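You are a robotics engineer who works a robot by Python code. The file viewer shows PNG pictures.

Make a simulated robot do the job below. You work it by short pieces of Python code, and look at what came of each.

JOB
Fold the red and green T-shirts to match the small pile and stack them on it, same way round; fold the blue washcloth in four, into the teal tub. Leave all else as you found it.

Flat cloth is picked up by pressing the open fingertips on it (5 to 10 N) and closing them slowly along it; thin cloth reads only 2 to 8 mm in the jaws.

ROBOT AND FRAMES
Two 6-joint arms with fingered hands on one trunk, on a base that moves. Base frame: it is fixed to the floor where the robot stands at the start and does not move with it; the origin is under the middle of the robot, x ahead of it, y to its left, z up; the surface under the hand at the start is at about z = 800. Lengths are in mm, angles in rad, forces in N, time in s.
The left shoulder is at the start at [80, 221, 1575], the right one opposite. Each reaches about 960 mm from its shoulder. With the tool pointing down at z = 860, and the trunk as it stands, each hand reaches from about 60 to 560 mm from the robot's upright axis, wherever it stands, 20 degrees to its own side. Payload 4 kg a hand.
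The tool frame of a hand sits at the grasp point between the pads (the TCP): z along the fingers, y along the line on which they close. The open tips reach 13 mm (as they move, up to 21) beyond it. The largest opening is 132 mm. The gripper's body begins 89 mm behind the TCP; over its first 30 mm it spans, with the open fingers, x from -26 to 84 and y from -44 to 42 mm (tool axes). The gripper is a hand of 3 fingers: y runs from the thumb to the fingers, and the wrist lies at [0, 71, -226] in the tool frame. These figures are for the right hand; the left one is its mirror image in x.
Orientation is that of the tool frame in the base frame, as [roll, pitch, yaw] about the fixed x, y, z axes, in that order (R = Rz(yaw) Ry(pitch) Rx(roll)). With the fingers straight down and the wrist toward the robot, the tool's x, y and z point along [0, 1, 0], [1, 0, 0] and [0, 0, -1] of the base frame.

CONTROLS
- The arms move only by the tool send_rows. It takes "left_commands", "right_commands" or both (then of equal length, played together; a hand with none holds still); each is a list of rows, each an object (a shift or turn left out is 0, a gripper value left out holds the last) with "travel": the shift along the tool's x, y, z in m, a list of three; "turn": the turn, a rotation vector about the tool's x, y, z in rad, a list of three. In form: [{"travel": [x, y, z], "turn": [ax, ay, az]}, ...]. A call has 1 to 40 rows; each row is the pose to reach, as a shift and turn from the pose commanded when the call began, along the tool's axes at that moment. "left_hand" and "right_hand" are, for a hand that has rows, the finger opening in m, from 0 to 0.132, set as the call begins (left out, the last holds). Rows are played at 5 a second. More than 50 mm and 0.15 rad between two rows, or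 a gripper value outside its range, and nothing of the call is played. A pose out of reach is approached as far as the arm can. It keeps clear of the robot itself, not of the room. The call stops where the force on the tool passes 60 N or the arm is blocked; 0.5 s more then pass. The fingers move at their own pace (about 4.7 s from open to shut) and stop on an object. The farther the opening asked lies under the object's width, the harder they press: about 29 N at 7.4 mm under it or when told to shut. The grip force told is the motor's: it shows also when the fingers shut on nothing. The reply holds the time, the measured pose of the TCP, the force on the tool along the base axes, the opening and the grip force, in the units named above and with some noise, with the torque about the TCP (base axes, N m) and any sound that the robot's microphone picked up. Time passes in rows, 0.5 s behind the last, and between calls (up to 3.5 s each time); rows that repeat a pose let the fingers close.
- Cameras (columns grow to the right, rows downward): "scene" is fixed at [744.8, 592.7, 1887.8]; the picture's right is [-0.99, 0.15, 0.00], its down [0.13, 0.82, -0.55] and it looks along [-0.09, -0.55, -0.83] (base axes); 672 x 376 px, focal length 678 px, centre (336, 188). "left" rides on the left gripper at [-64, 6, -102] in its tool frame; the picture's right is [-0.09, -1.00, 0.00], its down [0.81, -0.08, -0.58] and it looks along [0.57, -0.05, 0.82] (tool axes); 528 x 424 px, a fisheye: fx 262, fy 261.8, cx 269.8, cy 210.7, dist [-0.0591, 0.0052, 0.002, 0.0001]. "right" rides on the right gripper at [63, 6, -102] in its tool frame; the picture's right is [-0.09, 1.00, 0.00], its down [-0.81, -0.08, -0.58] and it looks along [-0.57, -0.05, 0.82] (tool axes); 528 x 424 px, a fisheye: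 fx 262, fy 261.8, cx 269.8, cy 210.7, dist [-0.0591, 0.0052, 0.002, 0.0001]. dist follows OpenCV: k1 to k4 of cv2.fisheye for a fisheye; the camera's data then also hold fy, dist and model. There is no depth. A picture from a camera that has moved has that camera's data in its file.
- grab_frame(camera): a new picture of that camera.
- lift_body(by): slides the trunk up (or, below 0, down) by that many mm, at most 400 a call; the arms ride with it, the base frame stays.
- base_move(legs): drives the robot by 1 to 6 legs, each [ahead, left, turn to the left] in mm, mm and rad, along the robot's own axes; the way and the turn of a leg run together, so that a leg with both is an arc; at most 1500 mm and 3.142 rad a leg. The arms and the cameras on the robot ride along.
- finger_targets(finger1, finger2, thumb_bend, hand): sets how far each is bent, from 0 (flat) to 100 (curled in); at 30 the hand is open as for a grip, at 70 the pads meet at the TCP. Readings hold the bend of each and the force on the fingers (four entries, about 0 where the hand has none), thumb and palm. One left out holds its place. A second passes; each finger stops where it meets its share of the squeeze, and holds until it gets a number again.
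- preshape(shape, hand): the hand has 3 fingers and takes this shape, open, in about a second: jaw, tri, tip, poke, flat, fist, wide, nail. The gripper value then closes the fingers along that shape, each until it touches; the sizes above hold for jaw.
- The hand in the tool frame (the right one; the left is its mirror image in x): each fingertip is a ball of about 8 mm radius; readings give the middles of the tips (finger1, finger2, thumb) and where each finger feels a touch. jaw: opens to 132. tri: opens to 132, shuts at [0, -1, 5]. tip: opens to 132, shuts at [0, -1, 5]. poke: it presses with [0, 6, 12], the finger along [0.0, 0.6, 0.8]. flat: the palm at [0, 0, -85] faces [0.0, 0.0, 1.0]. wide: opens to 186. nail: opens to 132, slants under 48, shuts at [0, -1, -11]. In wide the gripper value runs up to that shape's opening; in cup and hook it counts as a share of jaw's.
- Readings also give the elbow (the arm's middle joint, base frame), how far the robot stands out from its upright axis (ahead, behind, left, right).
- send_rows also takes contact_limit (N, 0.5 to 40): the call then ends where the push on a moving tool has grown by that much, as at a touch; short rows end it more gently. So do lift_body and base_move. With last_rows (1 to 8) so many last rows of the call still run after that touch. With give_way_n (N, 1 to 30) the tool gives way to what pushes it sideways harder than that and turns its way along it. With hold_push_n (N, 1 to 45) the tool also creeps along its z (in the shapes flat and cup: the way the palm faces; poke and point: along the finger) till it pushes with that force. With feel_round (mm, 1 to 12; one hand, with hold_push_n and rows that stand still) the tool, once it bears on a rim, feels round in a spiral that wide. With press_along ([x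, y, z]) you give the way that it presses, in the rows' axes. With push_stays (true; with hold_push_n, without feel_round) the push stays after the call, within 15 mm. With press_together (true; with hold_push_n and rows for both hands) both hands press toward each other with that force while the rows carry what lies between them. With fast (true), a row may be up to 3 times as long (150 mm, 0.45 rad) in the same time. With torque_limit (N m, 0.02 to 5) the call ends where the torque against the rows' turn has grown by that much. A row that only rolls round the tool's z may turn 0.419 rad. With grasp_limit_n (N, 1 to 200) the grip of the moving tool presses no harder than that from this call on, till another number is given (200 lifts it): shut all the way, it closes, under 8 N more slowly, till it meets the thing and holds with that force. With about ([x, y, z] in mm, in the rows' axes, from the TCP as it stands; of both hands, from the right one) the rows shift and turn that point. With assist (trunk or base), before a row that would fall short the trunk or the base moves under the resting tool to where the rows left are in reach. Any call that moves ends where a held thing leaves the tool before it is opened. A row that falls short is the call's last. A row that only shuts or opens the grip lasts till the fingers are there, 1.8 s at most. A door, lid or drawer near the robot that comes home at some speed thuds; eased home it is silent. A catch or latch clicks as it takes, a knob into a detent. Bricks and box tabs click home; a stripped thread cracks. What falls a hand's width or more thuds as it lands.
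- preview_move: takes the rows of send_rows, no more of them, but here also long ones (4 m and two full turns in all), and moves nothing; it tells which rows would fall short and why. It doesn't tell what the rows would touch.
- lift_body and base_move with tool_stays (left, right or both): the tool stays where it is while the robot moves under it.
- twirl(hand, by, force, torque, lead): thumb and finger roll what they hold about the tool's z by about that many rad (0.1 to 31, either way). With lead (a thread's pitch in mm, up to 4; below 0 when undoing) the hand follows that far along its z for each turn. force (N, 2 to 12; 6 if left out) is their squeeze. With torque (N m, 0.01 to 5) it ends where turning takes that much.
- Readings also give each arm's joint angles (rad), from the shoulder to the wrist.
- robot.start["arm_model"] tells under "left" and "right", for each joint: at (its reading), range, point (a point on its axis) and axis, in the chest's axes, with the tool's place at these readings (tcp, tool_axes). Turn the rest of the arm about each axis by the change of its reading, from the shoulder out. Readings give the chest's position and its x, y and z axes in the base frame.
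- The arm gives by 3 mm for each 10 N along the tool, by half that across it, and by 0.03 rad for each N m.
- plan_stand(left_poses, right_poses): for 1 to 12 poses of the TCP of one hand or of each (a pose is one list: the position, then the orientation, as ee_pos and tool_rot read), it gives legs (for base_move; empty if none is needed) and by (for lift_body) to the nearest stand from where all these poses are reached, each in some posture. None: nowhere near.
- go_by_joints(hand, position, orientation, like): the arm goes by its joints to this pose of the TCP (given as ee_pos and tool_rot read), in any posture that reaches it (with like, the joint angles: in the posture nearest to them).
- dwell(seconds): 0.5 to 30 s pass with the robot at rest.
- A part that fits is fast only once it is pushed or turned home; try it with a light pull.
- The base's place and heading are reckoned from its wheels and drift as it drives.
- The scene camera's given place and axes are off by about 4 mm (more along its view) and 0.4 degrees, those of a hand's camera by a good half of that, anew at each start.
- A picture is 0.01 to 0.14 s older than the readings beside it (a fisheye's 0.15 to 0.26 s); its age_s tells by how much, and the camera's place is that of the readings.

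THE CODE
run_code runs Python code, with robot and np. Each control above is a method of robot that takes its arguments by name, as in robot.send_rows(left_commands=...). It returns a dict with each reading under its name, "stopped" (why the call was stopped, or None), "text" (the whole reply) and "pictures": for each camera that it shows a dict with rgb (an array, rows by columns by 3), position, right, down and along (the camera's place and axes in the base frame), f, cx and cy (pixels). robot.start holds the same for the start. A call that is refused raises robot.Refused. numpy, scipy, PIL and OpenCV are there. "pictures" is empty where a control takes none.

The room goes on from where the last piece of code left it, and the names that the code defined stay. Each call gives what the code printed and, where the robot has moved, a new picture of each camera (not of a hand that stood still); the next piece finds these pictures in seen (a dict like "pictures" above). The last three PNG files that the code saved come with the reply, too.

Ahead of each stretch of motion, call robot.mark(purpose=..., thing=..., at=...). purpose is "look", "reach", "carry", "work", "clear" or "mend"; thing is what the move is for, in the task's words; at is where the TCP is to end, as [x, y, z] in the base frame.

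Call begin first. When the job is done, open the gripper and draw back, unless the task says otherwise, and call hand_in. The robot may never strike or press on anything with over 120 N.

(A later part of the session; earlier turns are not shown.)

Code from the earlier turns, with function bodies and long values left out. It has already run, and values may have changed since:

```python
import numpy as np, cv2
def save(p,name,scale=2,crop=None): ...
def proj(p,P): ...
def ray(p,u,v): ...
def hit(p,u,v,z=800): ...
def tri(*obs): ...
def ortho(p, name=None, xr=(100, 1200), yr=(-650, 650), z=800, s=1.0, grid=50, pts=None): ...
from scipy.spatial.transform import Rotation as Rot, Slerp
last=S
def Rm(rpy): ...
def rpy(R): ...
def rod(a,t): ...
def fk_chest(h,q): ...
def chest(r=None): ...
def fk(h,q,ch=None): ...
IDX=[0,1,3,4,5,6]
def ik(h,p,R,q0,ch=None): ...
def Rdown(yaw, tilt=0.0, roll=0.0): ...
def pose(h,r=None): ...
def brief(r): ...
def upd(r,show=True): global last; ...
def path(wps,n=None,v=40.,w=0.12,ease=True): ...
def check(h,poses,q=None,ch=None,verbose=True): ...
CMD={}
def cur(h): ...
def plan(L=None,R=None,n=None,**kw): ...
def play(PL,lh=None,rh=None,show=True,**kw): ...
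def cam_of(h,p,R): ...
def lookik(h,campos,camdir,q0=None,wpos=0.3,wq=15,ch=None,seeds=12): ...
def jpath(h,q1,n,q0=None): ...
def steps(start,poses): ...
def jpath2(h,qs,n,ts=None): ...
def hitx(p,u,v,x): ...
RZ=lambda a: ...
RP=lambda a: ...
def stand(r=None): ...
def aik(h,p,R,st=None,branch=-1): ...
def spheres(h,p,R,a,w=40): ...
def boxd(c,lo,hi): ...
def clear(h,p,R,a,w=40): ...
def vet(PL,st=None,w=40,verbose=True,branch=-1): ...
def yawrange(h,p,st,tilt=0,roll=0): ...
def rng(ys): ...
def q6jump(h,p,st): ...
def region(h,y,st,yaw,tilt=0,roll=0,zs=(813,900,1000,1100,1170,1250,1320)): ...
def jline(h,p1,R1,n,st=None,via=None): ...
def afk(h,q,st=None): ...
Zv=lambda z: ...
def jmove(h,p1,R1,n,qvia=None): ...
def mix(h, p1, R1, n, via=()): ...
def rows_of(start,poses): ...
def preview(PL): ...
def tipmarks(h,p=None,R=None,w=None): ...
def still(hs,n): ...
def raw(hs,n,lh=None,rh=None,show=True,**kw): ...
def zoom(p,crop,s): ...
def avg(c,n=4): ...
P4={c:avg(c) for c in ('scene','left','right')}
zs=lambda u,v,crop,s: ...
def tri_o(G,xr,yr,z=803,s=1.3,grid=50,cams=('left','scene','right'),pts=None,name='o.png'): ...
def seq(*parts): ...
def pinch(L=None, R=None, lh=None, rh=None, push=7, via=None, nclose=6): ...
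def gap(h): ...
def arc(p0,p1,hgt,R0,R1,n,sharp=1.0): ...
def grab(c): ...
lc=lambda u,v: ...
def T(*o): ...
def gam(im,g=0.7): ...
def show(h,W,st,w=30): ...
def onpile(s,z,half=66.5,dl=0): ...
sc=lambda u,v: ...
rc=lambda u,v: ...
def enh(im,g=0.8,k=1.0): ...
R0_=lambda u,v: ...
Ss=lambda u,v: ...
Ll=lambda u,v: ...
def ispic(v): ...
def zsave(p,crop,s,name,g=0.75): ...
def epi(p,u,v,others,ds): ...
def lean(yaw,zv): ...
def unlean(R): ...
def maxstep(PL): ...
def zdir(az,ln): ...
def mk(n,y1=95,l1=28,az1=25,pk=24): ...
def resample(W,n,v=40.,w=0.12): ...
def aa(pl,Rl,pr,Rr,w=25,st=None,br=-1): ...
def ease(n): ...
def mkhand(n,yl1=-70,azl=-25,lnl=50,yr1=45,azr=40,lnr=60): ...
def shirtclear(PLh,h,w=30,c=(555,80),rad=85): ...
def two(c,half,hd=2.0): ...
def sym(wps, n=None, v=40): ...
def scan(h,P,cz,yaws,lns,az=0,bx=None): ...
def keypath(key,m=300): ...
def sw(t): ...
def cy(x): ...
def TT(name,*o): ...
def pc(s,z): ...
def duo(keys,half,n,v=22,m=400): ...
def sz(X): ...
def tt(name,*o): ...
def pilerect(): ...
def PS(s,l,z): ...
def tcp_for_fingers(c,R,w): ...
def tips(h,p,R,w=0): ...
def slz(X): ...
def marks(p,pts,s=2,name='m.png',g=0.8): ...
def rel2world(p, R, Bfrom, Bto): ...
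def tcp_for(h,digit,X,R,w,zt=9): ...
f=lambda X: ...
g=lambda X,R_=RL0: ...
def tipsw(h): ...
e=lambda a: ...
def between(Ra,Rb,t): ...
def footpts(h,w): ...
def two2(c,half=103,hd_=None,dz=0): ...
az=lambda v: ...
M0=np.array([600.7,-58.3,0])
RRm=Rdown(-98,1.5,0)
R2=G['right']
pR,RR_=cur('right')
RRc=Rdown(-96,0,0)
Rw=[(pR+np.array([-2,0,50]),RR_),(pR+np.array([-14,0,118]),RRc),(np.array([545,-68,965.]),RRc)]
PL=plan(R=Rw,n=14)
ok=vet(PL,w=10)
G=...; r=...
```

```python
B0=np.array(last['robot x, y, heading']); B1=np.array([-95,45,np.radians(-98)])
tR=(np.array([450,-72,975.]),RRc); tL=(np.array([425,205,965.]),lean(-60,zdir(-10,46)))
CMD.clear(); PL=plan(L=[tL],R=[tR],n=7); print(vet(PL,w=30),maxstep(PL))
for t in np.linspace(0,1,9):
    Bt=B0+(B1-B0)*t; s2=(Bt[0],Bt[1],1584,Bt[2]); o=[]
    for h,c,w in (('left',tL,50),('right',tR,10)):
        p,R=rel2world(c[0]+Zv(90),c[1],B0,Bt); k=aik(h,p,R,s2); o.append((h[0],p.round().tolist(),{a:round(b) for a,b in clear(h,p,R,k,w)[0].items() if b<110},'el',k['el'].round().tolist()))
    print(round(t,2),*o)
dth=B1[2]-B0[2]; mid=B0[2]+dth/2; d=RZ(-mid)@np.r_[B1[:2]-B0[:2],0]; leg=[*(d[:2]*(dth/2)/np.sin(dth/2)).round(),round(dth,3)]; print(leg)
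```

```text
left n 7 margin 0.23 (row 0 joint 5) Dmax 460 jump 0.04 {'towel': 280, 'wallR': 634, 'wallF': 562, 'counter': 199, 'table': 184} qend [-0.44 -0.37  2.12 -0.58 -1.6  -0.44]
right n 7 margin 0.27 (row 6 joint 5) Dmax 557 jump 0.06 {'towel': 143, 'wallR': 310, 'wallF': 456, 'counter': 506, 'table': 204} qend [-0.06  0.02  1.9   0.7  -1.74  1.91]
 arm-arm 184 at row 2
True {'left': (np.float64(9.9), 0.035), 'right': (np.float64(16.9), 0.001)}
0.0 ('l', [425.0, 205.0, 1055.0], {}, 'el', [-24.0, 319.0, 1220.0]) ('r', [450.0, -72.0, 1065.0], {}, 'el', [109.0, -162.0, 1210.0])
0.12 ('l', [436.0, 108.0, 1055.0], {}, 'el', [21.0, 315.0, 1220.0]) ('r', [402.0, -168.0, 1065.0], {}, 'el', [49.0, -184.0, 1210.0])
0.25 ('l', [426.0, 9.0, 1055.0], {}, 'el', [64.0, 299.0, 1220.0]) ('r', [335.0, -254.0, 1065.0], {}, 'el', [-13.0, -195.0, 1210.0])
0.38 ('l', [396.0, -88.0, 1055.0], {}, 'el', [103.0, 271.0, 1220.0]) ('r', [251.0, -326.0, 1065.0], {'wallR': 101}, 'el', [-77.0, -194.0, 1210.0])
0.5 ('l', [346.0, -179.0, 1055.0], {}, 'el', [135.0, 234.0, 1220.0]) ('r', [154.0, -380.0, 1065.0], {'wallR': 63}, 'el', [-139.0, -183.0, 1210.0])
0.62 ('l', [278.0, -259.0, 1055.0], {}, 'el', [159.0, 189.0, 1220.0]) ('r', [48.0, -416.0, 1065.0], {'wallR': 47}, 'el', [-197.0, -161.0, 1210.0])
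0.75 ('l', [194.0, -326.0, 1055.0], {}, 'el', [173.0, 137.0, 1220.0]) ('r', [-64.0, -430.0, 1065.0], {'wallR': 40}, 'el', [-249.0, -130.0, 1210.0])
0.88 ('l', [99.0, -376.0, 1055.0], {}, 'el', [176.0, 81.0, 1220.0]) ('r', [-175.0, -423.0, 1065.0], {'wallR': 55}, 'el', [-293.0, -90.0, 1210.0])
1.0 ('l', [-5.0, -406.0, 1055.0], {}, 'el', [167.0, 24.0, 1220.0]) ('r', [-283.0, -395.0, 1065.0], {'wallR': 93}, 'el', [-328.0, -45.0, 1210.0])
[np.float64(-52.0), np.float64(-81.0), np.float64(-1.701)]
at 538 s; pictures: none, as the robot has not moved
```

```python
robot.mark(purpose="carry",thing="blue washcloth",at=[-283.,-395.,1065.])
r=play(PL,show=False)
r=robot.lift_body(by=90); upd(r,True); CMD.clear()
G0={c:avg(c,3) for c in ['scene']}
zsave(G0['scene'],(380,60,540,260),5,'z1.png',0.75)
if r['stopped'] is None and gap('right')>15 and r['right_ee_pos'][2]>1050:
    r=robot.base_move(legs=[[float(x) for x in leg]]); upd(r,True); CMD.clear(); print(gap('right'))
G={c:avg(c,4) for c in ['scene','left','right']}
zsave(G['left'],(0,0,528,424),2,'l1.png',0.7); zsave(G['right'],(0,0,528,424),2,'r1.png',0.7);
```

```text
t=542.0 stopped=None
 l p=[425.1, 205.0, 1054.6] rpy=[2.555, -0.584, 0.71] F=[-0.9, 1.9, 0.2] w=50.2 g=0.1 q=[-0.46, -0.37, 0.0, 2.12, -0.58, -1.61, -0.43]
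 r p=[450.4, -72.8, 1064.4] rpy=[-3.142, 0.002, -0.099] F=[0.9, 0.2, -0.6] w=9.9 g=29.1 q=[-0.05, 0.0, 0.0, 1.92, 0.7, -1.74, 1.91]
 base [-10.7, 57.2, -0.009] chest [-9.4, 59.8, 1583.8]
t=550.9 stopped=stopped in leg 1: the robot was blocked (the scanner: something stands in an arm's way); the commanded pose is now the measured one
 l p=[408.0, -81.3, 1055.2] rpy=[2.555, -0.584, 0.122] F=[0.7, 2.3, -0.4] w=50.2 g=0.0 q=[-0.46, -0.37, 0.0, 2.13, -0.58, -1.61, -0.43]
 r p=[274.5, -324.3, 1064.5] rpy=[3.14, 0.002, -0.691] F=[0.1, -0.4, 0.5] w=9.3 g=29.1 q=[-0.06, 0.0, 0.0, 1.92, 0.7, -1.74, 1.92]
 base [-34.1, 41.8, -0.588] chest [-34.0, 38.8, 1583.5]
 the right wrist leant on something, up to 21 N | stops so far: 1 | stopped in leg 1: the robot was blocked (the scanner: something stands in an arm's way); the commanded pose is now the measured one
19.55
at 552 s; pictures: scene, right, left, z1.png, l1.png, r1.png
```

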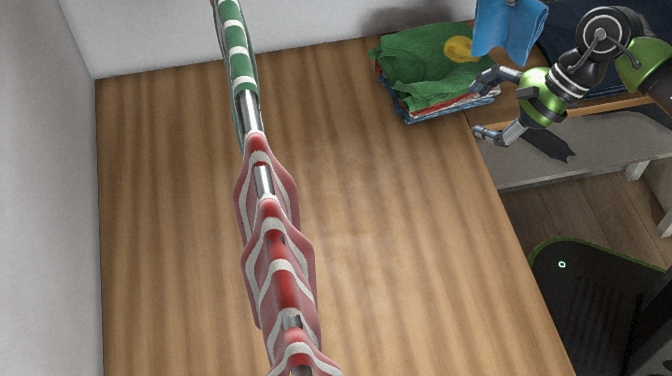

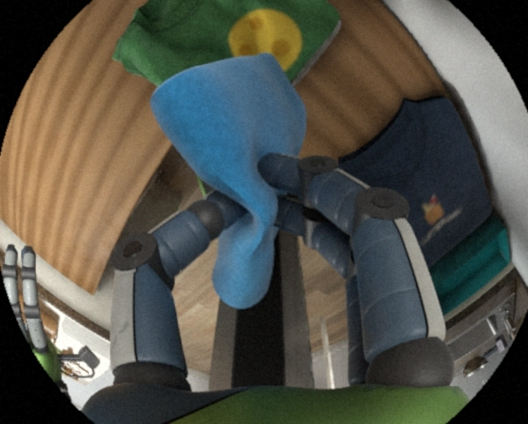

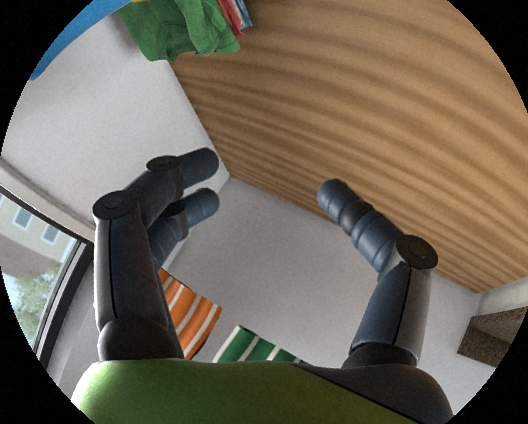

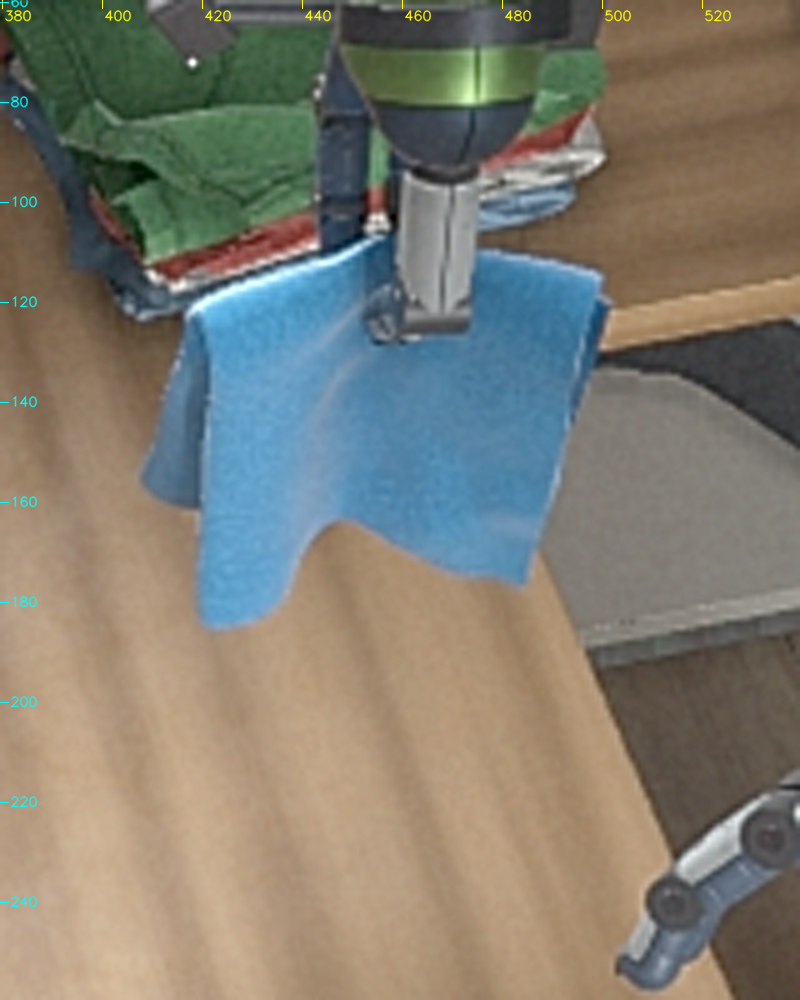

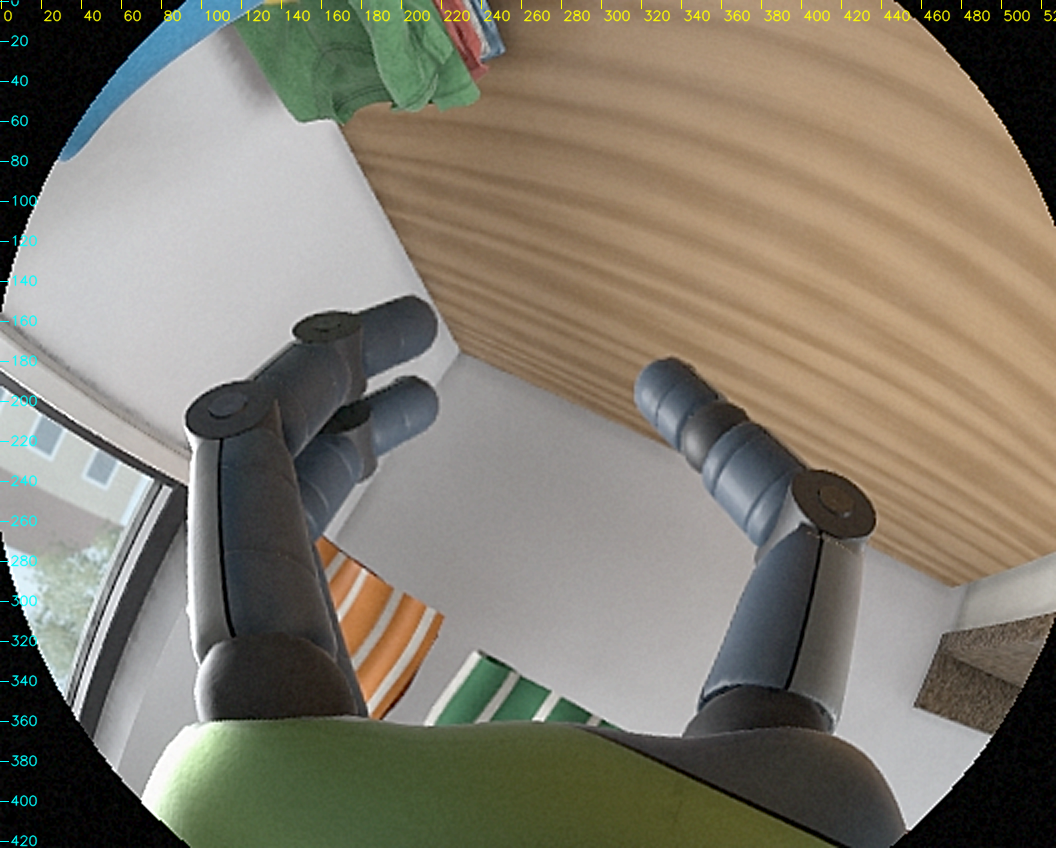

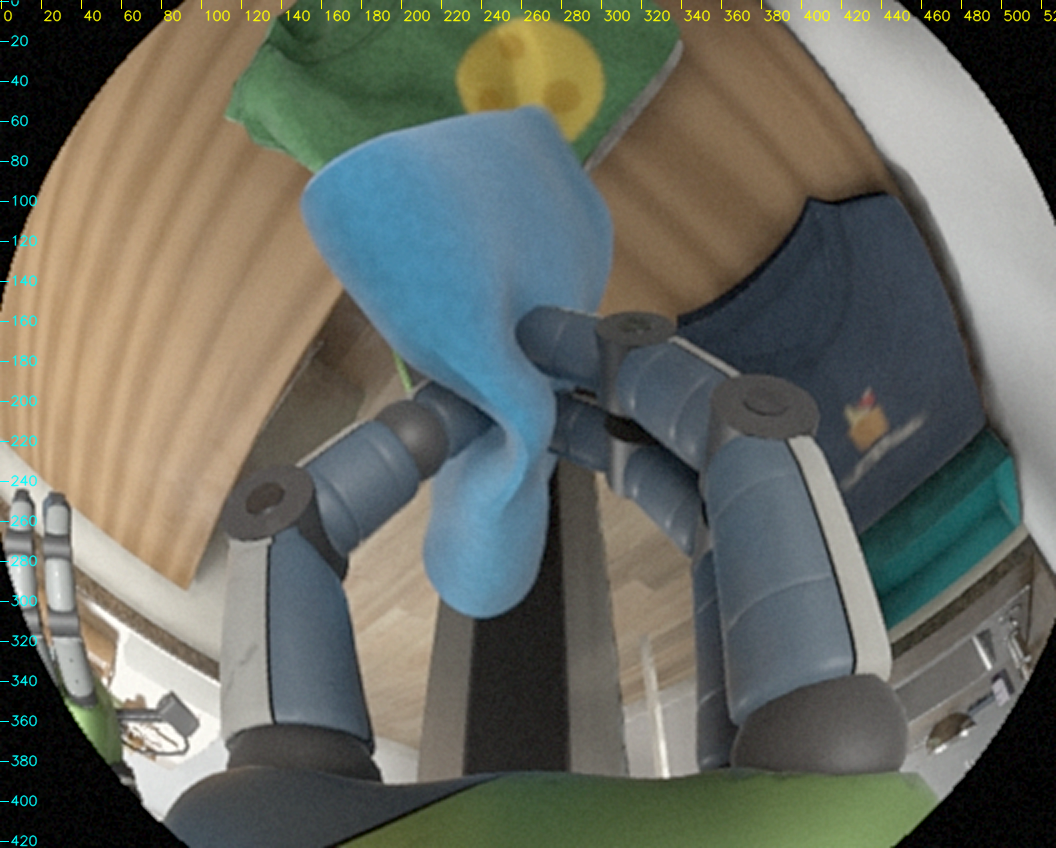

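```python
print(last['text'])
pR,RR_=pose('right'); k=aik('right',pR,RR_); print('wrist',k['W'].round(),'elbow',k['el'].round())
found=[]; seen_ids=set()
def walk(name,o,d=0):
    if isinstance(o,dict):
        if 'rgb' in o and 'position' in o:
            if id(o['rgb']) not in seen_ids: seen_ids.add(id(o['rgb'])); found.append((name,o))
        elif d<3:
            for k_,v in list(o.items()): walk(name+'.'+str(k_),v,d+1)
    elif isinstance(o,(list,tuple)) and d<3 and len(o)<60:
        for i,v in enumerate(o): walk(name+'[%d]'%i,v,d+1)
for n_,o in list(globals().items()):
    if not n_.startswith('__') and n_ not in ('found',): walk(n_,o)
walk('start',robot.start)
print(len(found))
cands=[]
for n_,p in found:
    sc=[]
    for X in ((120,-430,1280),(-100,-450,1280),(-340,-450,1280)):
        d=np.array(X)-np.array(p['position']); ang=np.degrees(np.arccos(d@np.array(p['along'])/np.linalg.norm(d)))
        uv=np.ravel(proj(p,np.array(X,float)))[:2] if ang<85 else (-1,-1); H,W_=p['rgb'].shape[:2]
        sc.append((0<=uv[0]<W_ and 0<=uv[1]<H and ang<62,np.round(uv).tolist()))
    if any(s[0] for s in sc): cands.append((n_,p)); print(n_,np.round(p['position']),sc)
import glob,os; print(len(glob.glob('*')),sorted(glob.glob('*'))[:60])
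```

```text
t: 550.9
left_ee_pos: [408.0, -81.3, 1055.2]
left_tool_rot: [2.555, -0.584, 0.122]
left_contact_force: [0.7, 2.3, -0.4]
left_moment: [-0.24, 0.04, -0.16]
left_grip_width: 50.2
left_grasp_force: 0.0
left_shape: jaw
left_bend: [55.0, 55.0, 55.0]
left_finger forces: [0.0, 0.1, 0.0, 0.0, 0.0, 0.0]
left_fingertips: [[-11.7, 33.2, 4.9], [12.3, 33.2, 5.3], [0.4, -33.8, 3.6]]
left_joint angles: [-0.457, -0.374, 0.0, 2.126, -0.581, -1.611, -0.433]
left_elbow: [103.0, 267.0, 1221.0]
right_ee_pos: [274.5, -324.3, 1064.5]
right_tool_rot: [3.14, 0.002, -0.691]
right_contact_force: [0.1, -0.4, 0.5]
right_moment: [0.05, 0.04, 0.06]
right_grip_width: 9.3
right_grasp_force: 29.1
right_shape: jaw
right_bend: [72.0, 72.0, 64.0]
right_finger forces: [0.0, 0.1, 0.1, 0.0, 0.0, 0.0]
right_fingertips: [[11.6, 3.3, 4.2], [-12.1, 5.0, 4.5], [0.4, -15.4, 2.1]]
right_joint angles: [-0.056, 0.002, 0.0, 1.92, 0.7, -1.742, 1.916]
right_elbow: [-59.0, -208.0, 1209.0]
the right wrist leant on something, up to 21 N
trunk travel left (down, up): [-836.0, 4.0]
robot x, y, heading: [-34.1, 41.8, -0.588]
stands out: [550.0, 290.0, 330.0, 300.0]
chest position: [-34.0, 38.8, 1583.5]
chest axes: [[0.8308, -0.5566, -0.0013], [0.5566, 0.8308, -0.0001], [0.0011, -0.0007, 1.0]]
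stops so far: 1
stopped in leg 1: the robot was blocked (the scanner: something stands in an arm's way); the commanded pose is now the measured one
wrist [ 230. -379. 1290.] elbow [ -58. -208. 1209.]
43
P4.left [ 375.  416. 1254.] [(np.False_, [242.0, 455.0]), (np.False_, [184.0, 436.0]), (np.True_, [134.0, 413.0])]
22 ['l1.png', 'l2.png', 'left.png', 'now.json', 'o.png', 'o2.png', 'o3.png', 'o_left.png', 'o_right.png', 'o_scene.png', 'pics', 'pile.png', 'printed.txt', 'r1.png', 'right.png', 's1.png', 'scene.png', 'sheet.png', 'z.png', 'z1.png', 'z2.png', 'z3.png']
at 552 s; pictures: none, as the robot has not moved
```

```python
fs=sorted(glob.glob('pics/*')); print(len(fs),fs[:12],fs[-6:])
zsave(P4['left'],(0,0,528,424),2,'l2.png',0.7)
for n_,p in found:
    if 'along' in p and p['rgb'].shape[1]==528: print(n_,np.round(p['position']),np.round(p['along'],2))
```

```text
3532 ['pics/000_left.json', 'pics/000_left.png', 'pics/000_right.json', 'pics/000_right.png', 'pics/000_scene.json', 'pics/000_scene.png', 'pics/001_left.json', 'pics/001_left.png', 'pics/001_right.json', 'pics/001_right.png', 'pics/001_scene.json', 'pics/001_scene.png'] ['pics/998_left.json', 'pics/998_left.png', 'pics/998_right.json', 'pics/998_right.png', 'pics/998_scene.json', 'pics/998_scene.png']
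seen.right [ 319. -369. 1166.] [-0.41  0.41 -0.82]
seen.left [ 300.  -44. 1094.] [ 0.91 -0.3  -0.28]
P0.right [ 535. -313. 1024.] [-0.05 -0.57 -0.82]
P0.left [ 677.  156. 1154.] [-0.05  0.57 -0.82]
P1.left [ 420.  205. 1196.] [ 0.9  -0.42 -0.12]
P1.right [ 430. -308. 1084.] [-0.61 -0.09 -0.78]
P2.right [ 430. -200. 1084.] [-0.61 -0.09 -0.79]
P2.left [ 419.  313. 1196.] [ 0.9  -0.42 -0.11]
P3.right [599. -80. 982.] [-0.17  0.55 -0.82]
P3.left [604. 428. 981.] [-0.02 -0.58 -0.82]
G.left [ 300.  -44. 1094.] [ 0.91 -0.3  -0.28]
G.right [ 319. -369. 1166.] [-0.41  0.41 -0.82]
P4.left [ 375.  416. 1254.] [-0.29 -0.51 -0.81]
P4.right [ 393.  -51. 1254.] [-0.47  0.35 -0.81]
P5.right [ 318.  -32. 1003.] [-0.62  0.2  -0.76]
P5.left [ 303.  409. 1004.] [-0.47 -0.45 -0.76]
GR.left [ 191. -359. 1023.] [ 0.39  0.57 -0.72]
GR.right [ 214. -508. 1020.] [ 0.4   0.61 -0.68]
Lc [748. -42. 982.] [ 0.72 -0.65 -0.26]
Rc [ 828. -340. 1025.] [ 0.4   0.65 -0.64]
Gp.left [ 598.  166. 1020.] [-0.21 -0.49 -0.85]
Gp.right [ 501. -234. 1095.] [ 0.33  0.69 -0.64]
Gb [ 623.  -59. 1060.] [-0.7   0.71 -0.05]
Rold [ 417. -104. 1073.] [ 0.45  0.47 -0.76]
Rold2 [ 617. -135. 1075.] [-0.53  0.85  0.03]
Gm.left [644. 267. 934.] [ 0.81  0.1  -0.57]
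Gm.right [796. -60. 955.] [-0.2   0.45 -0.87]
L2 [555.  36. 974.] [ 0.9   0.13 -0.41]
R2 [664. -70. 921.] [-0.56  0.11 -0.82]
at 552 s; pictures: l2.png
```

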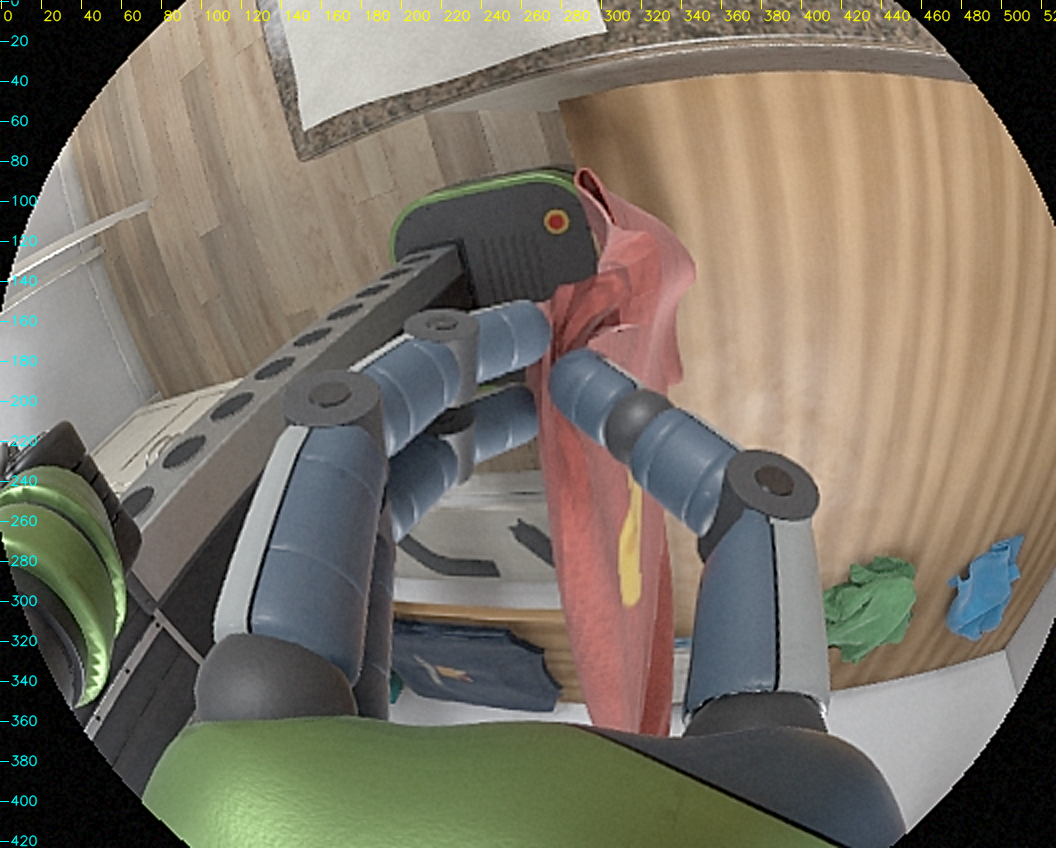

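```python
import json
j=json.load(open('pics/001_left.json')); print({k:(v if not isinstance(v,list) or len(v)<6 else '...') for k,v in j.items()})
rows=[]; lastpos=None
for fj in sorted(glob.glob('pics/*_left.json')+glob.glob('pics/*_right.json'),key=lambda s:(s.split('_')[1],int(os.path.basename(s).split('_')[0]))):
    j=json.load(open(fj))
    if 'position' not in j: continue
    p={k:(np.array(v) if isinstance(v,list) else v) for k,v in j.items()}
    if lastpos is not None and np.linalg.norm(p['position']-lastpos)<8: continue
    lastpos=p['position']; sc=[]
    for X in ((150,-420,1270),(-100,-450,1270),(-340,-450,1270),(150,-550,1200)):
        d=np.array(X)-p['position']; ang=np.degrees(np.arccos(d@p['along']/np.linalg.norm(d)))
        uv=np.ravel(proj(p,np.array(X,float)))[:2] if ang<85 else np.array((-1,-1))
        sc.append((bool(0<=uv[0]<528 and 0<=uv[1]<365 and ang<63),np.round(uv).tolist()))
    if any(s[0] for s in sc): rows.append((fj,p)); print(fj,p['position'].round(),sc)
```

```text
{'position': [677.0, 155.9, 1154.1], 'right': [-0.9957, -0.0921, 0.0004], 'down': [-0.0752, 0.8148, 0.5748], 'along': [-0.0533, 0.5723, -0.8183], 'f': 262.0, 'cx': 269.8, 'cy': 210.7, 'fy': 261.8, 'dist': [-0.0591, 0.0052, 0.002, 0.0001], 'model': 'fisheye', 'age_s': 0.231}
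at 552 s; pictures: none, as the robot has not moved
```

```python
CMD.clear(); pL,RL_=cur('left'); pR,RR_=cur('right'); k0=aik('left',pL,RL_); print(k0['W'].round(),k0['q'].round(2))
def lookR(azz,el,spin):
    z=np.array([np.cos(np.radians(azz))*np.cos(np.radians(el)),np.sin(np.radians(azz))*np.cos(np.radians(el)),np.sin(np.radians(el))])
    x=np.array([0,0,1.])-z*z[2]; x/=np.linalg.norm(x); x=Rot.from_rotvec(z*np.radians(spin)).apply(x)
    return np.stack([x,np.cross(z,x),z],1)
for azz,el,spin in ((-115,-10,0),(-115,-10,-25),(-110,-20,0),(-120,-15,-45),(-105,-20,25)):
    R_=lookR(azz,el,spin)
    for W_ in ((330,110,1200),(360,90,1180)):
        p=np.array(W_,float)-R_@np.array([0,70.8,-225.6]); k=aik('left',p,R_)
        cam={'position':p+R_@np.array([-64,6,-102]),'right':R_@np.array([-0.09,-1,0]),'down':R_@np.array([0.81,-0.08,-0.58]),'along':R_@np.array([0.57,-0.05,0.82]),**{q:G['left'][q] for q in G['left'] if q in ('f','fy','cx','cy','dist','model')}}
        print(azz,el,spin,p.round(),'mg %.2f'%k['mg'],k['q'].round(2)[IDX],'rot %.2f'%Rot.from_matrix(R_@RL_.T).magnitude(),'aa %.0f'%aa(p,R_,pR,RR_,60),[np.round(np.ravel(proj(cam,np.array(X,float)))[:2]).tolist() for X in ((150,-420,1270),(-340,-450,1270),(-340,-430,870))])
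```

```text
[ 276.  -31. 1245.] [-0.45 -0.36  0.    2.12 -0.58 -1.61 -0.44]
-115 -10 0 [ 300. -121. 1161.] mg -0.13 [ 0.21 -0.51  2.08  1.4  -0.93  3.13] rot 1.76 aa 130 [[256.0, 181.0], [117.0, 148.0], [119.0, 22.0]]
-115 -10 0 [ 330. -141. 1141.] mg -0.11 [ 0.18 -0.4   1.96  1.41 -0.89  3.11] rot 1.76 aa 116 [[236.0, 191.0], [108.0, 155.0], [108.0, 30.0]]
-115 -10 -25 [ 296. -114. 1131.] mg 0.38 [ 0.21 -0.51  2.08  1.07 -1.   -2.63] rot 1.49 aa 134 [[215.0, 183.0], [98.0, 95.0], [159.0, -26.0]]
-115 -10 -25 [ 326. -134. 1111.] mg 0.37 [ 0.18 -0.4   1.96  1.07 -0.96 -2.63] rot 1.49 aa 123 [[193.0, 185.0], [87.0, 98.0], [144.0, -24.0]]
-110 -20 0 [ 324. -113. 1123.] mg -0.12 [ 0.21 -0.51  2.08  1.21 -0.85 -3.13] rot 1.68 aa 140 [[227.0, 230.0], [95.0, 194.0], [99.0, 66.0]]
-110 -20 0 [ 354. -133. 1103.] mg -0.13 [ 0.18 -0.4   1.96  1.22 -0.81 -3.13] rot 1.68 aa 134 [[208.0, 240.0], [86.0, 200.0], [88.0, 73.0]]
-120 -15 -45 [ 271.  -93. 1093.] mg 0.49 [ 0.21 -0.51  2.08  0.82 -1.2  -2.33] rot 1.38 aa 164 [[185.0, 210.0], [102.0, 79.0], [203.0, -19.0]]
-120 -15 -45 [ 301. -113. 1073.] mg 0.61 [ 0.18 -0.4   1.96  0.81 -1.17 -2.32] rot 1.38 aa 152 [[164.0, 205.0], [91.0, 78.0], [189.0, -22.0]]
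-105 -20 25 [ 334. -121. 1151.] mg 0.40 [ 0.21 -0.51  2.08  1.56 -0.83  2.6 ] rot 1.95 aa 142 [[260.0, 229.0], [131.0, 248.0], [86.0, 133.0]]
-105 -20 25 [ 364. -141. 1131.] mg 0.43 [ 0.18 -0.4   1.96  1.58 -0.8   2.57] rot 1.95 aa 128 [[246.0, 246.0], [125.0, 256.0], [79.0, 143.0]]
at 552 s; pictures: none, as the robot has not moved
```

```python
R_=lookR(-124,2,-22); p=np.array([350,110,1190.])-R_@np.array([0,70.8,-225.6]); k=aik('left',p,R_); print(p.round(),k['mg'],k['q'].round(2))
PL={'left':mix('left',p,R_,19)}
ok=vet(PL,w=60); print(maxstep(PL))
if ok and maxstep(PL)['left'][1]<0.149:
    robot.mark(purpose="look",thing="teal tub",at=[float(x) for x in p.round()])
    r=play(PL,lh=100)
    G['left']=avg('left',5); LK=G['left']; zsave(LK,(0,0,528,424),2,'l1.png',0.7)
```

```text
[ 278. -114. 1171.] 0.26928432054017826 [ 0.24 -0.45  0.    2.02  1.34 -1.17 -2.73]
left n 19 margin 0.27 (row 18 joint 6) Dmax 448 jump 0.18 {'towel': 255, 'wallR': 390, 'wallF': 594, 'counter': 294, 'table': 282} qend [ 0.24 -0.45  2.02  1.34 -1.17 -2.73]
 arm-arm 137 at row 17
{'left': (np.float64(10.1), 0.141)}
t=557.7 stopped=None
 l p=[276.9, -114.4, 1171.6] rpy=[1.485, -1.184, -0.513] F=[2.5, 4.1, -5.5] w=99.2 g=0.1 q=[0.25, -0.47, 0.0, 2.03, 1.34, -1.18, -2.74]
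 r p=[274.6, -324.6, 1064.5] rpy=[3.142, 0.002, -0.691] F=[0.2, -0.5, 0.4] w=9.3 g=28.5 q=[-0.06, 0.0, 0.0, 1.92, 0.7, -1.74, 1.92]
 base [-34.1, 41.8, -0.588] chest [-34.2, 38.7, 1583.5]
 left joints allow a turn about the tool's z of: [0.175, -1.396] | stops so far: 1
at 558 s; pictures: scene, left, l1.png
```

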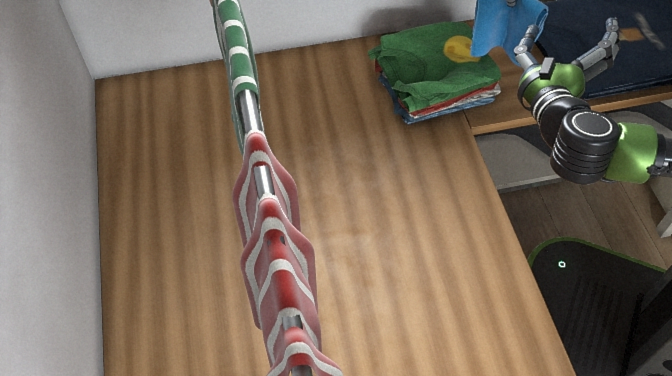

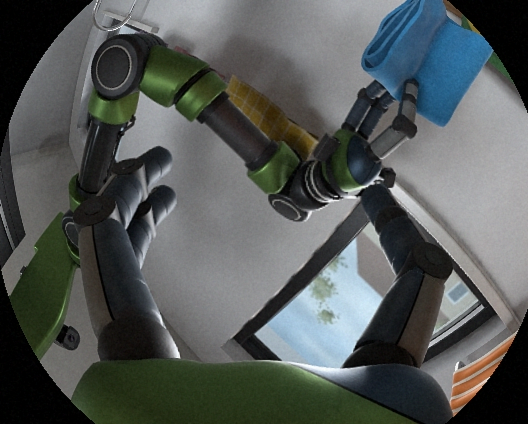

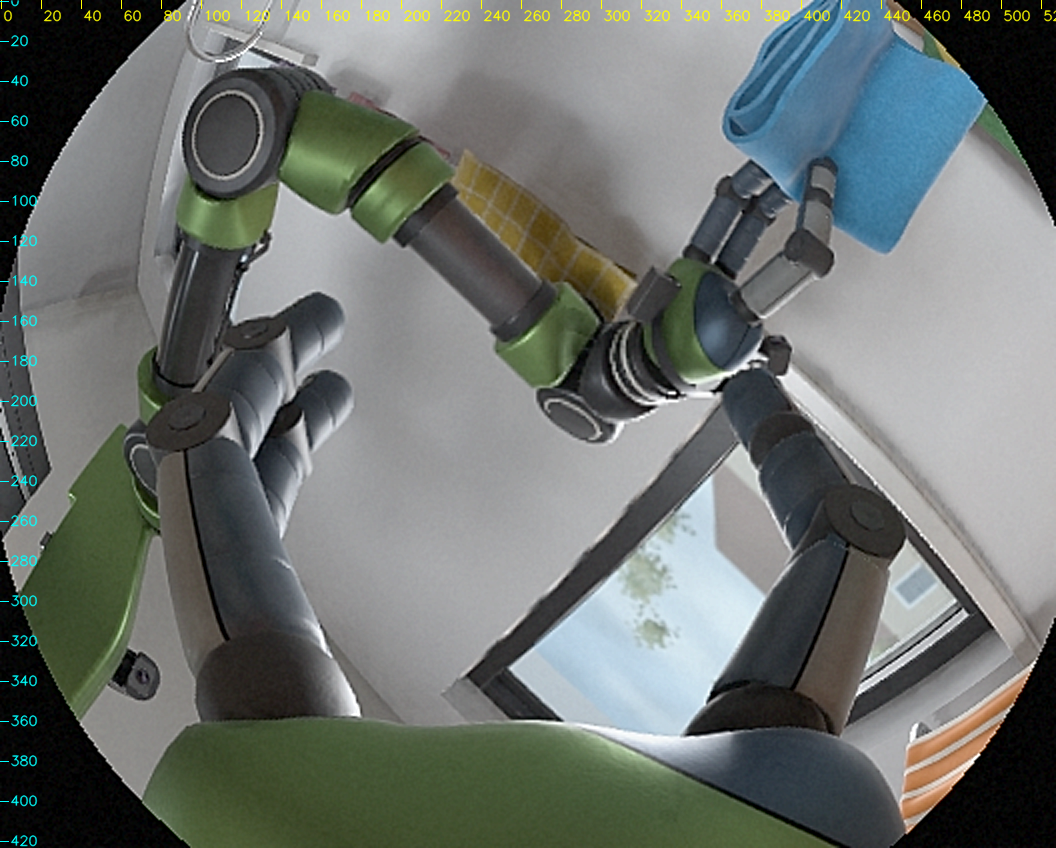

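```python
def hity(p,u,v,y):
    d=ray(p,u,v); return p['position']+d*(y-p['position'][1])/d[1]
print(LK['position'].round())
for nm,(u,v) in dict(yb_l=(233,75),yb_m=(270,100),yb_r=(318,137),y_top=(228,92),pink_l=(176,46),pink_r=(227,78),shadow=(225,35),shadow2=(290,75),ring=(112,30),bar=(158,27)).items():
    print(nm,[hity(LK,u,v,y).round().tolist() for y in (-420,-460,-500,-550)])
zsave(LK,(80,0,380,220),4,'l1.png',0.7); zsave(LK,(340,0,500,140),6,'l2.png',0.8);
```

```text
[ 308.  -16. 1112.]
yb_l [[-17.0, -420.0, 1200.0], [-49.0, -460.0, 1208.0], [-82.0, -500.0, 1217.0], [-122.0, -550.0, 1228.0]]
yb_m [[84.0, -420.0, 1204.0], [62.0, -460.0, 1213.0], [40.0, -500.0, 1222.0], [12.0, -550.0, 1234.0]]
yb_r [[195.0, -420.0, 1210.0], [184.0, -460.0, 1219.0], [172.0, -500.0, 1229.0], [158.0, -550.0, 1241.0]]
y_top [[-9.0, -420.0, 1235.0], [-41.0, -460.0, 1248.0], [-72.0, -500.0, 1260.0], [-111.0, -550.0, 1275.0]]
pink_l [[-232.0, -420.0, 1201.0], [-286.0, -460.0, 1210.0], [-339.0, -500.0, 1219.0], [-406.0, -550.0, 1230.0]]
pink_r [[-28.0, -420.0, 1211.0], [-61.0, -460.0, 1221.0], [-94.0, -500.0, 1231.0], [-136.0, -550.0, 1243.0]]
shadow [[-88.0, -420.0, 1130.0], [-128.0, -460.0, 1132.0], [-167.0, -500.0, 1134.0], [-216.0, -550.0, 1136.0]]
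shadow2 [[94.0, -420.0, 1146.0], [73.0, -460.0, 1149.0], [52.0, -500.0, 1152.0], [25.0, -550.0, 1156.0]]
ring [[-711.0, -420.0, 1241.0], [-812.0, -460.0, 1254.0], [-912.0, -500.0, 1267.0], [-1038.0, -550.0, 1283.0]]
bar [[-357.0, -420.0, 1172.0], [-423.0, -460.0, 1177.0], [-489.0, -500.0, 1183.0], [-571.0, -550.0, 1191.0]]
at 558 s; pictures: l1.png, l2.png
```

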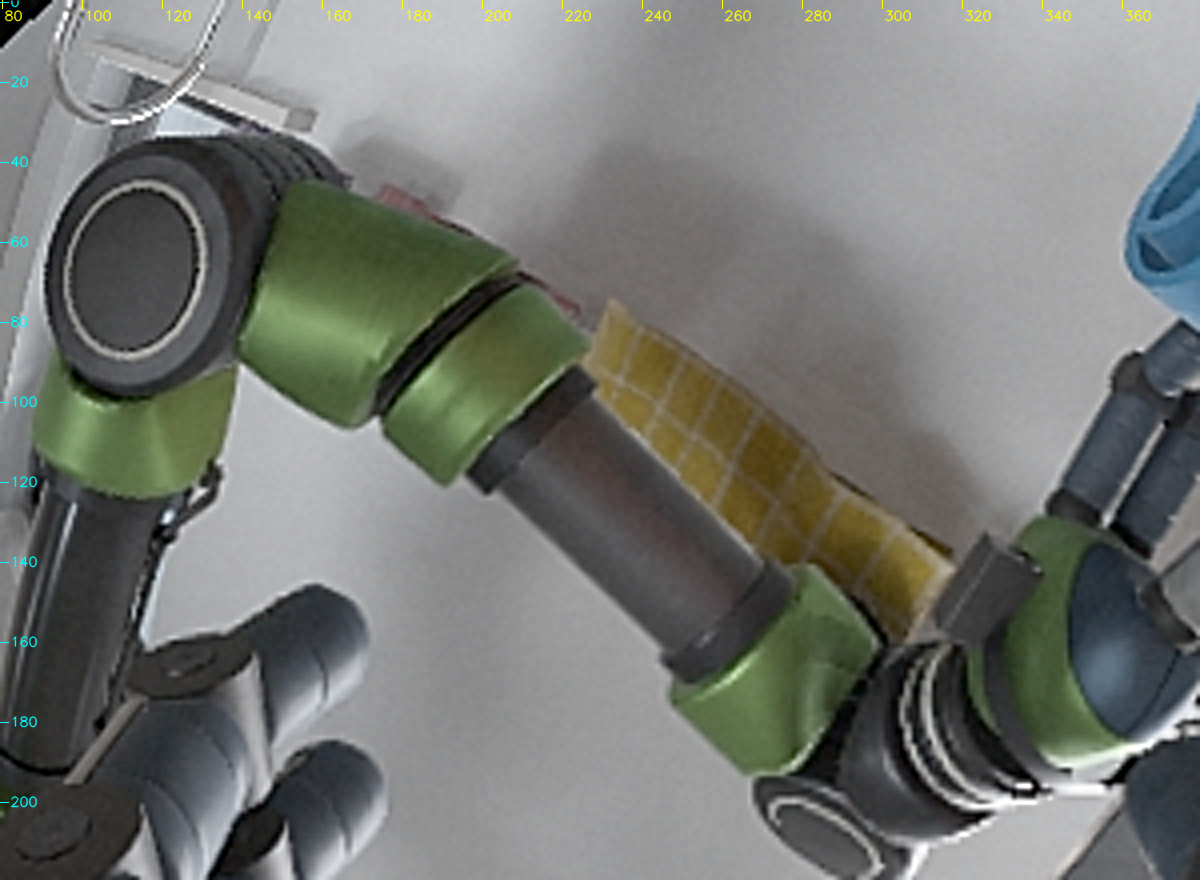

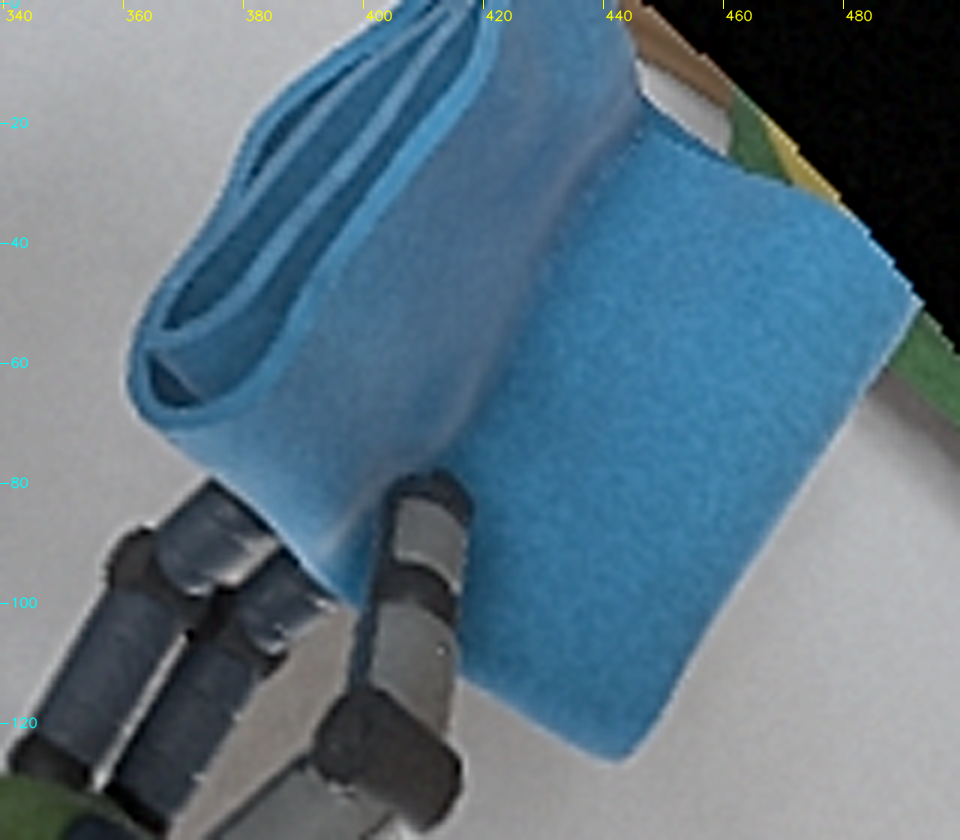

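```python
CMD.clear(); pL,RL_=cur('left'); pR,RR_=cur('right'); B0=np.array(last['robot x, y, heading']); O=np.zeros(3)
tR=rel2world(np.array([372,-205,1035.]),Rdown(-163),O,B0)
RLv=lookR(-78,-36,-22); tL=rel2world(np.array([330,290,1190.])-RLv@np.array([0,70.8,-225.6]),RLv,O,B0)
print(tR[0].round(),tL[0].round())
n=14
PL={'right':plan(R=[(np.array([238,-296,1052.]),between(RR_,tR[1],.35)),tR],n=n)['right'],'left':mix('left',*tL,n)}
ok=vet(PL,w=60); print(maxstep(PL))
print('wrist path',[aik('right',p,R)['W'].round().tolist() for p,R in PL['right'][::2]])
B1=np.array([B0[0],B0[1]+10,np.radians(-85)])
for t in np.linspace(0,1,6):
    Bt=B0+(B1-B0)*t; s2=(Bt[0],Bt[1],1584,Bt[2]); o=[]
    for h,c,w in (('left',tL,100),('right',tR,10)):
        p,R=rel2world(*c,B0,Bt); k=aik(h,p,R,s2); sp=spheres(h,p,R,k,w)
        hi=[c_[1]-rr for c_,rr in sp if c_[2]+rr>1170]
        o.append((h[0],p.round().tolist(),'min y above 1170: %.0f'%min(hi),'min y %.0f'%min(c_[1]-rr for c_,rr in sp),'min x %.0f'%min(c_[0]-rr for c_,rr in sp)))
    print(round(t,2),*o)
s2=(B1[0],B1[1],1584,B1[2]); show('right',[((-342,-335,995),Rdown(93)),((-342,-400,880),Rdown(93)),((-342,-465,825),Rdown(93))],s2,10)
```

```text
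[ 162. -335. 1035.] [ 401.  -79. 1036.]
right n 14 margin 0.19 (row 13 joint 6) Dmax 473 jump 0.08 {'towel': 411, 'wallR': 104, 'wallF': 757, 'counter': 631, 'table': 245} qend [ 0.01 -0.41  2.2   0.22 -1.12  2.81]
left n 14 margin 0.27 (row 0 joint 6) Dmax 474 jump 0.06 {'towel': 256, 'wallR': 391, 'wallF': 592, 'counter': 323, 'table': 230} qend [ 0.27 -0.31  1.92  0.66 -1.   -2.69]
 arm-arm 125 at row 1
{'right': (np.float64(12.8), 0.093), 'left': (np.float64(14.8), 0.055)}
wrist path [[224.0, -373.0, 1289.0], [200.0, -348.0, 1283.0], [176.0, -329.0, 1278.0], [154.0, -318.0, 1273.0], [133.0, -310.0, 1269.0], [114.0, -308.0, 1265.0], [98.0, -312.0, 1261.0]]
0.0 ('l', [401.0, -79.0, 1036.0], 'min y above 1170: 20', 'min y -97', 'min x 1') ('r', [162.0, -335.0, 1035.0], 'min y above 1170: -377', 'min y -416', 'min x -262')
0.2 ('l', [372.0, -153.0, 1036.0], 'min y above 1170: -59', 'min y -180', 'min x 29') ('r', [91.0, -362.0, 1035.0], 'min y above 1170: -402', 'min y -437', 'min x -288')
0.4 ('l', [331.0, -220.0, 1036.0], 'min y above 1170: -137', 'min y -257', 'min x 53') ('r', [17.0, -376.0, 1035.0], 'min y above 1170: -416', 'min y -444', 'min x -309')
0.6 ('l', [277.0, -279.0, 1036.0], 'min y above 1170: -210', 'min y -324', 'min x 71') ('r', [-59.0, -376.0, 1035.0], 'min y above 1170: -416', 'min y -436', 'min x -323')
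0.8 ('l', [214.0, -327.0, 1036.0], 'min y above 1170: -276', 'min y -379', 'min x 84') ('r', [-134.0, -363.0, 1035.0], 'min y above 1170: -403', 'min y -414', 'min x -330')
1.0 ('l', [143.0, -363.0, 1036.0], 'min y above 1170: -333', 'min y -427', 'min x 91') ('r', [-206.0, -337.0, 1035.0], 'min y above 1170: -377', 'min y -378', 'min x -330')
  r [-342. -335.  995.] mg 0.40 j6 D 437 q [ 0.5  -0.37  2.05  0.34 -1.06  2.6 ] el [-207.   51. 1221.] W [-346. -264. 1221.] {}
  r [-342. -400.  880.] mg 0.42 j6 D 567 q [ 0.42 -0.17  1.55  0.36 -0.75  2.58] el [-240.  -18. 1208.] W [-346. -329. 1106.] {}
  r [-342. -465.  825.] mg 0.45 j6 D 647 q [ 0.36  0.07  1.13  0.4  -0.56  2.55] el [-264. -102. 1212.] W [-346. -394. 1051.] {'wallR': 64, 'table': 35}
at 558 s; pictures: none, as the robot has not moved
```

```python
robot.mark(purpose="mend",thing="blue washcloth",at=[float(x) for x in tR[0].round()])
r=play(PL); print(gap('right'),r['right_fingertips'])
if r['stopped'] is None and gap('right')>12:
    B0=np.array(last['robot x, y, heading']); B1=np.array([-50,78,np.radians(-86)])
    dth=B1[2]-B0[2]; mid=B0[2]+dth/2; d=RZ(-mid)@np.r_[B1[:2]-B0[:2],0]; leg=[*(d[:2]*(dth/2)/np.sin(dth/2)).round(),round(dth,3)]; print(leg)
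    robot.mark(purpose="carry",thing="blue washcloth",at=[-229.,-308.,1035.])
    r=robot.base_move(legs=[[float(x) for x in leg]],contact_limit=8); upd(r,True); CMD.clear(); print(gap('right'))
G={c:avg(c,4) for c in ['scene','left','right']}
zsave(G['left'],(0,0,528,424),2,'l1.png',0.7); zsave(G['right'],(0,0,528,424),2,'r1.png',0.7);
```

```text
t=561.7 stopped=None
 l p=[400.8, -80.1, 1035.6] rpy=[2.661, -0.849, -1.345] F=[0.3, 0.5, -2.0] w=99.2 g=0.0 q=[0.28, -0.32, 0.0, 1.93, 0.66, -1.0, -2.7]
 r p=[161.1, -334.7, 1035.0] rpy=[3.138, -0.002, -1.859] F=[1.2, 0.0, 0.1] w=9.3 g=28.8 q=[0.0, -0.42, 0.0, 2.2, 0.22, -1.12, 2.81]
 base [-34.1, 41.8, -0.588] chest [-34.8, 39.1, 1583.5]
 left joints allow a turn about the tool's z of: [0.175, -1.571] | right joints allow a turn about the tool's z of: [0.0, -1.396] | stops so far: 1
19.55 [[11.6, 3.3, 4.2], [-12.1, 5.0, 4.5], [0.4, -15.4, 2.1]]
[np.float64(-41.0), np.float64(5.0), np.float64(-0.913)]
t=569.4 stopped=None
 l p=[126.0, -341.6, 1035.5] rpy=[2.661, -0.849, -2.245] F=[1.5, -0.4, -2.1] w=99.2 g=0.1 q=[0.28, -0.32, 0.0, 1.93, 0.66, -1.0, -2.7]
 r p=[-222.3, -311.9, 1035.1] rpy=[3.138, -0.002, -2.763] F=[-0.1, -1.2, 0.1] w=9.3 g=29.4 q=[0.0, -0.42, 0.0, 2.2, 0.21, -1.12, 2.81]
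 base [-48.1, 75.1, -1.49] chest [-51.3, 73.9, 1583.5]
 stops so far: 1
19.55
at 570 s; pictures: scene, right, left, l1.png, r1.png
```

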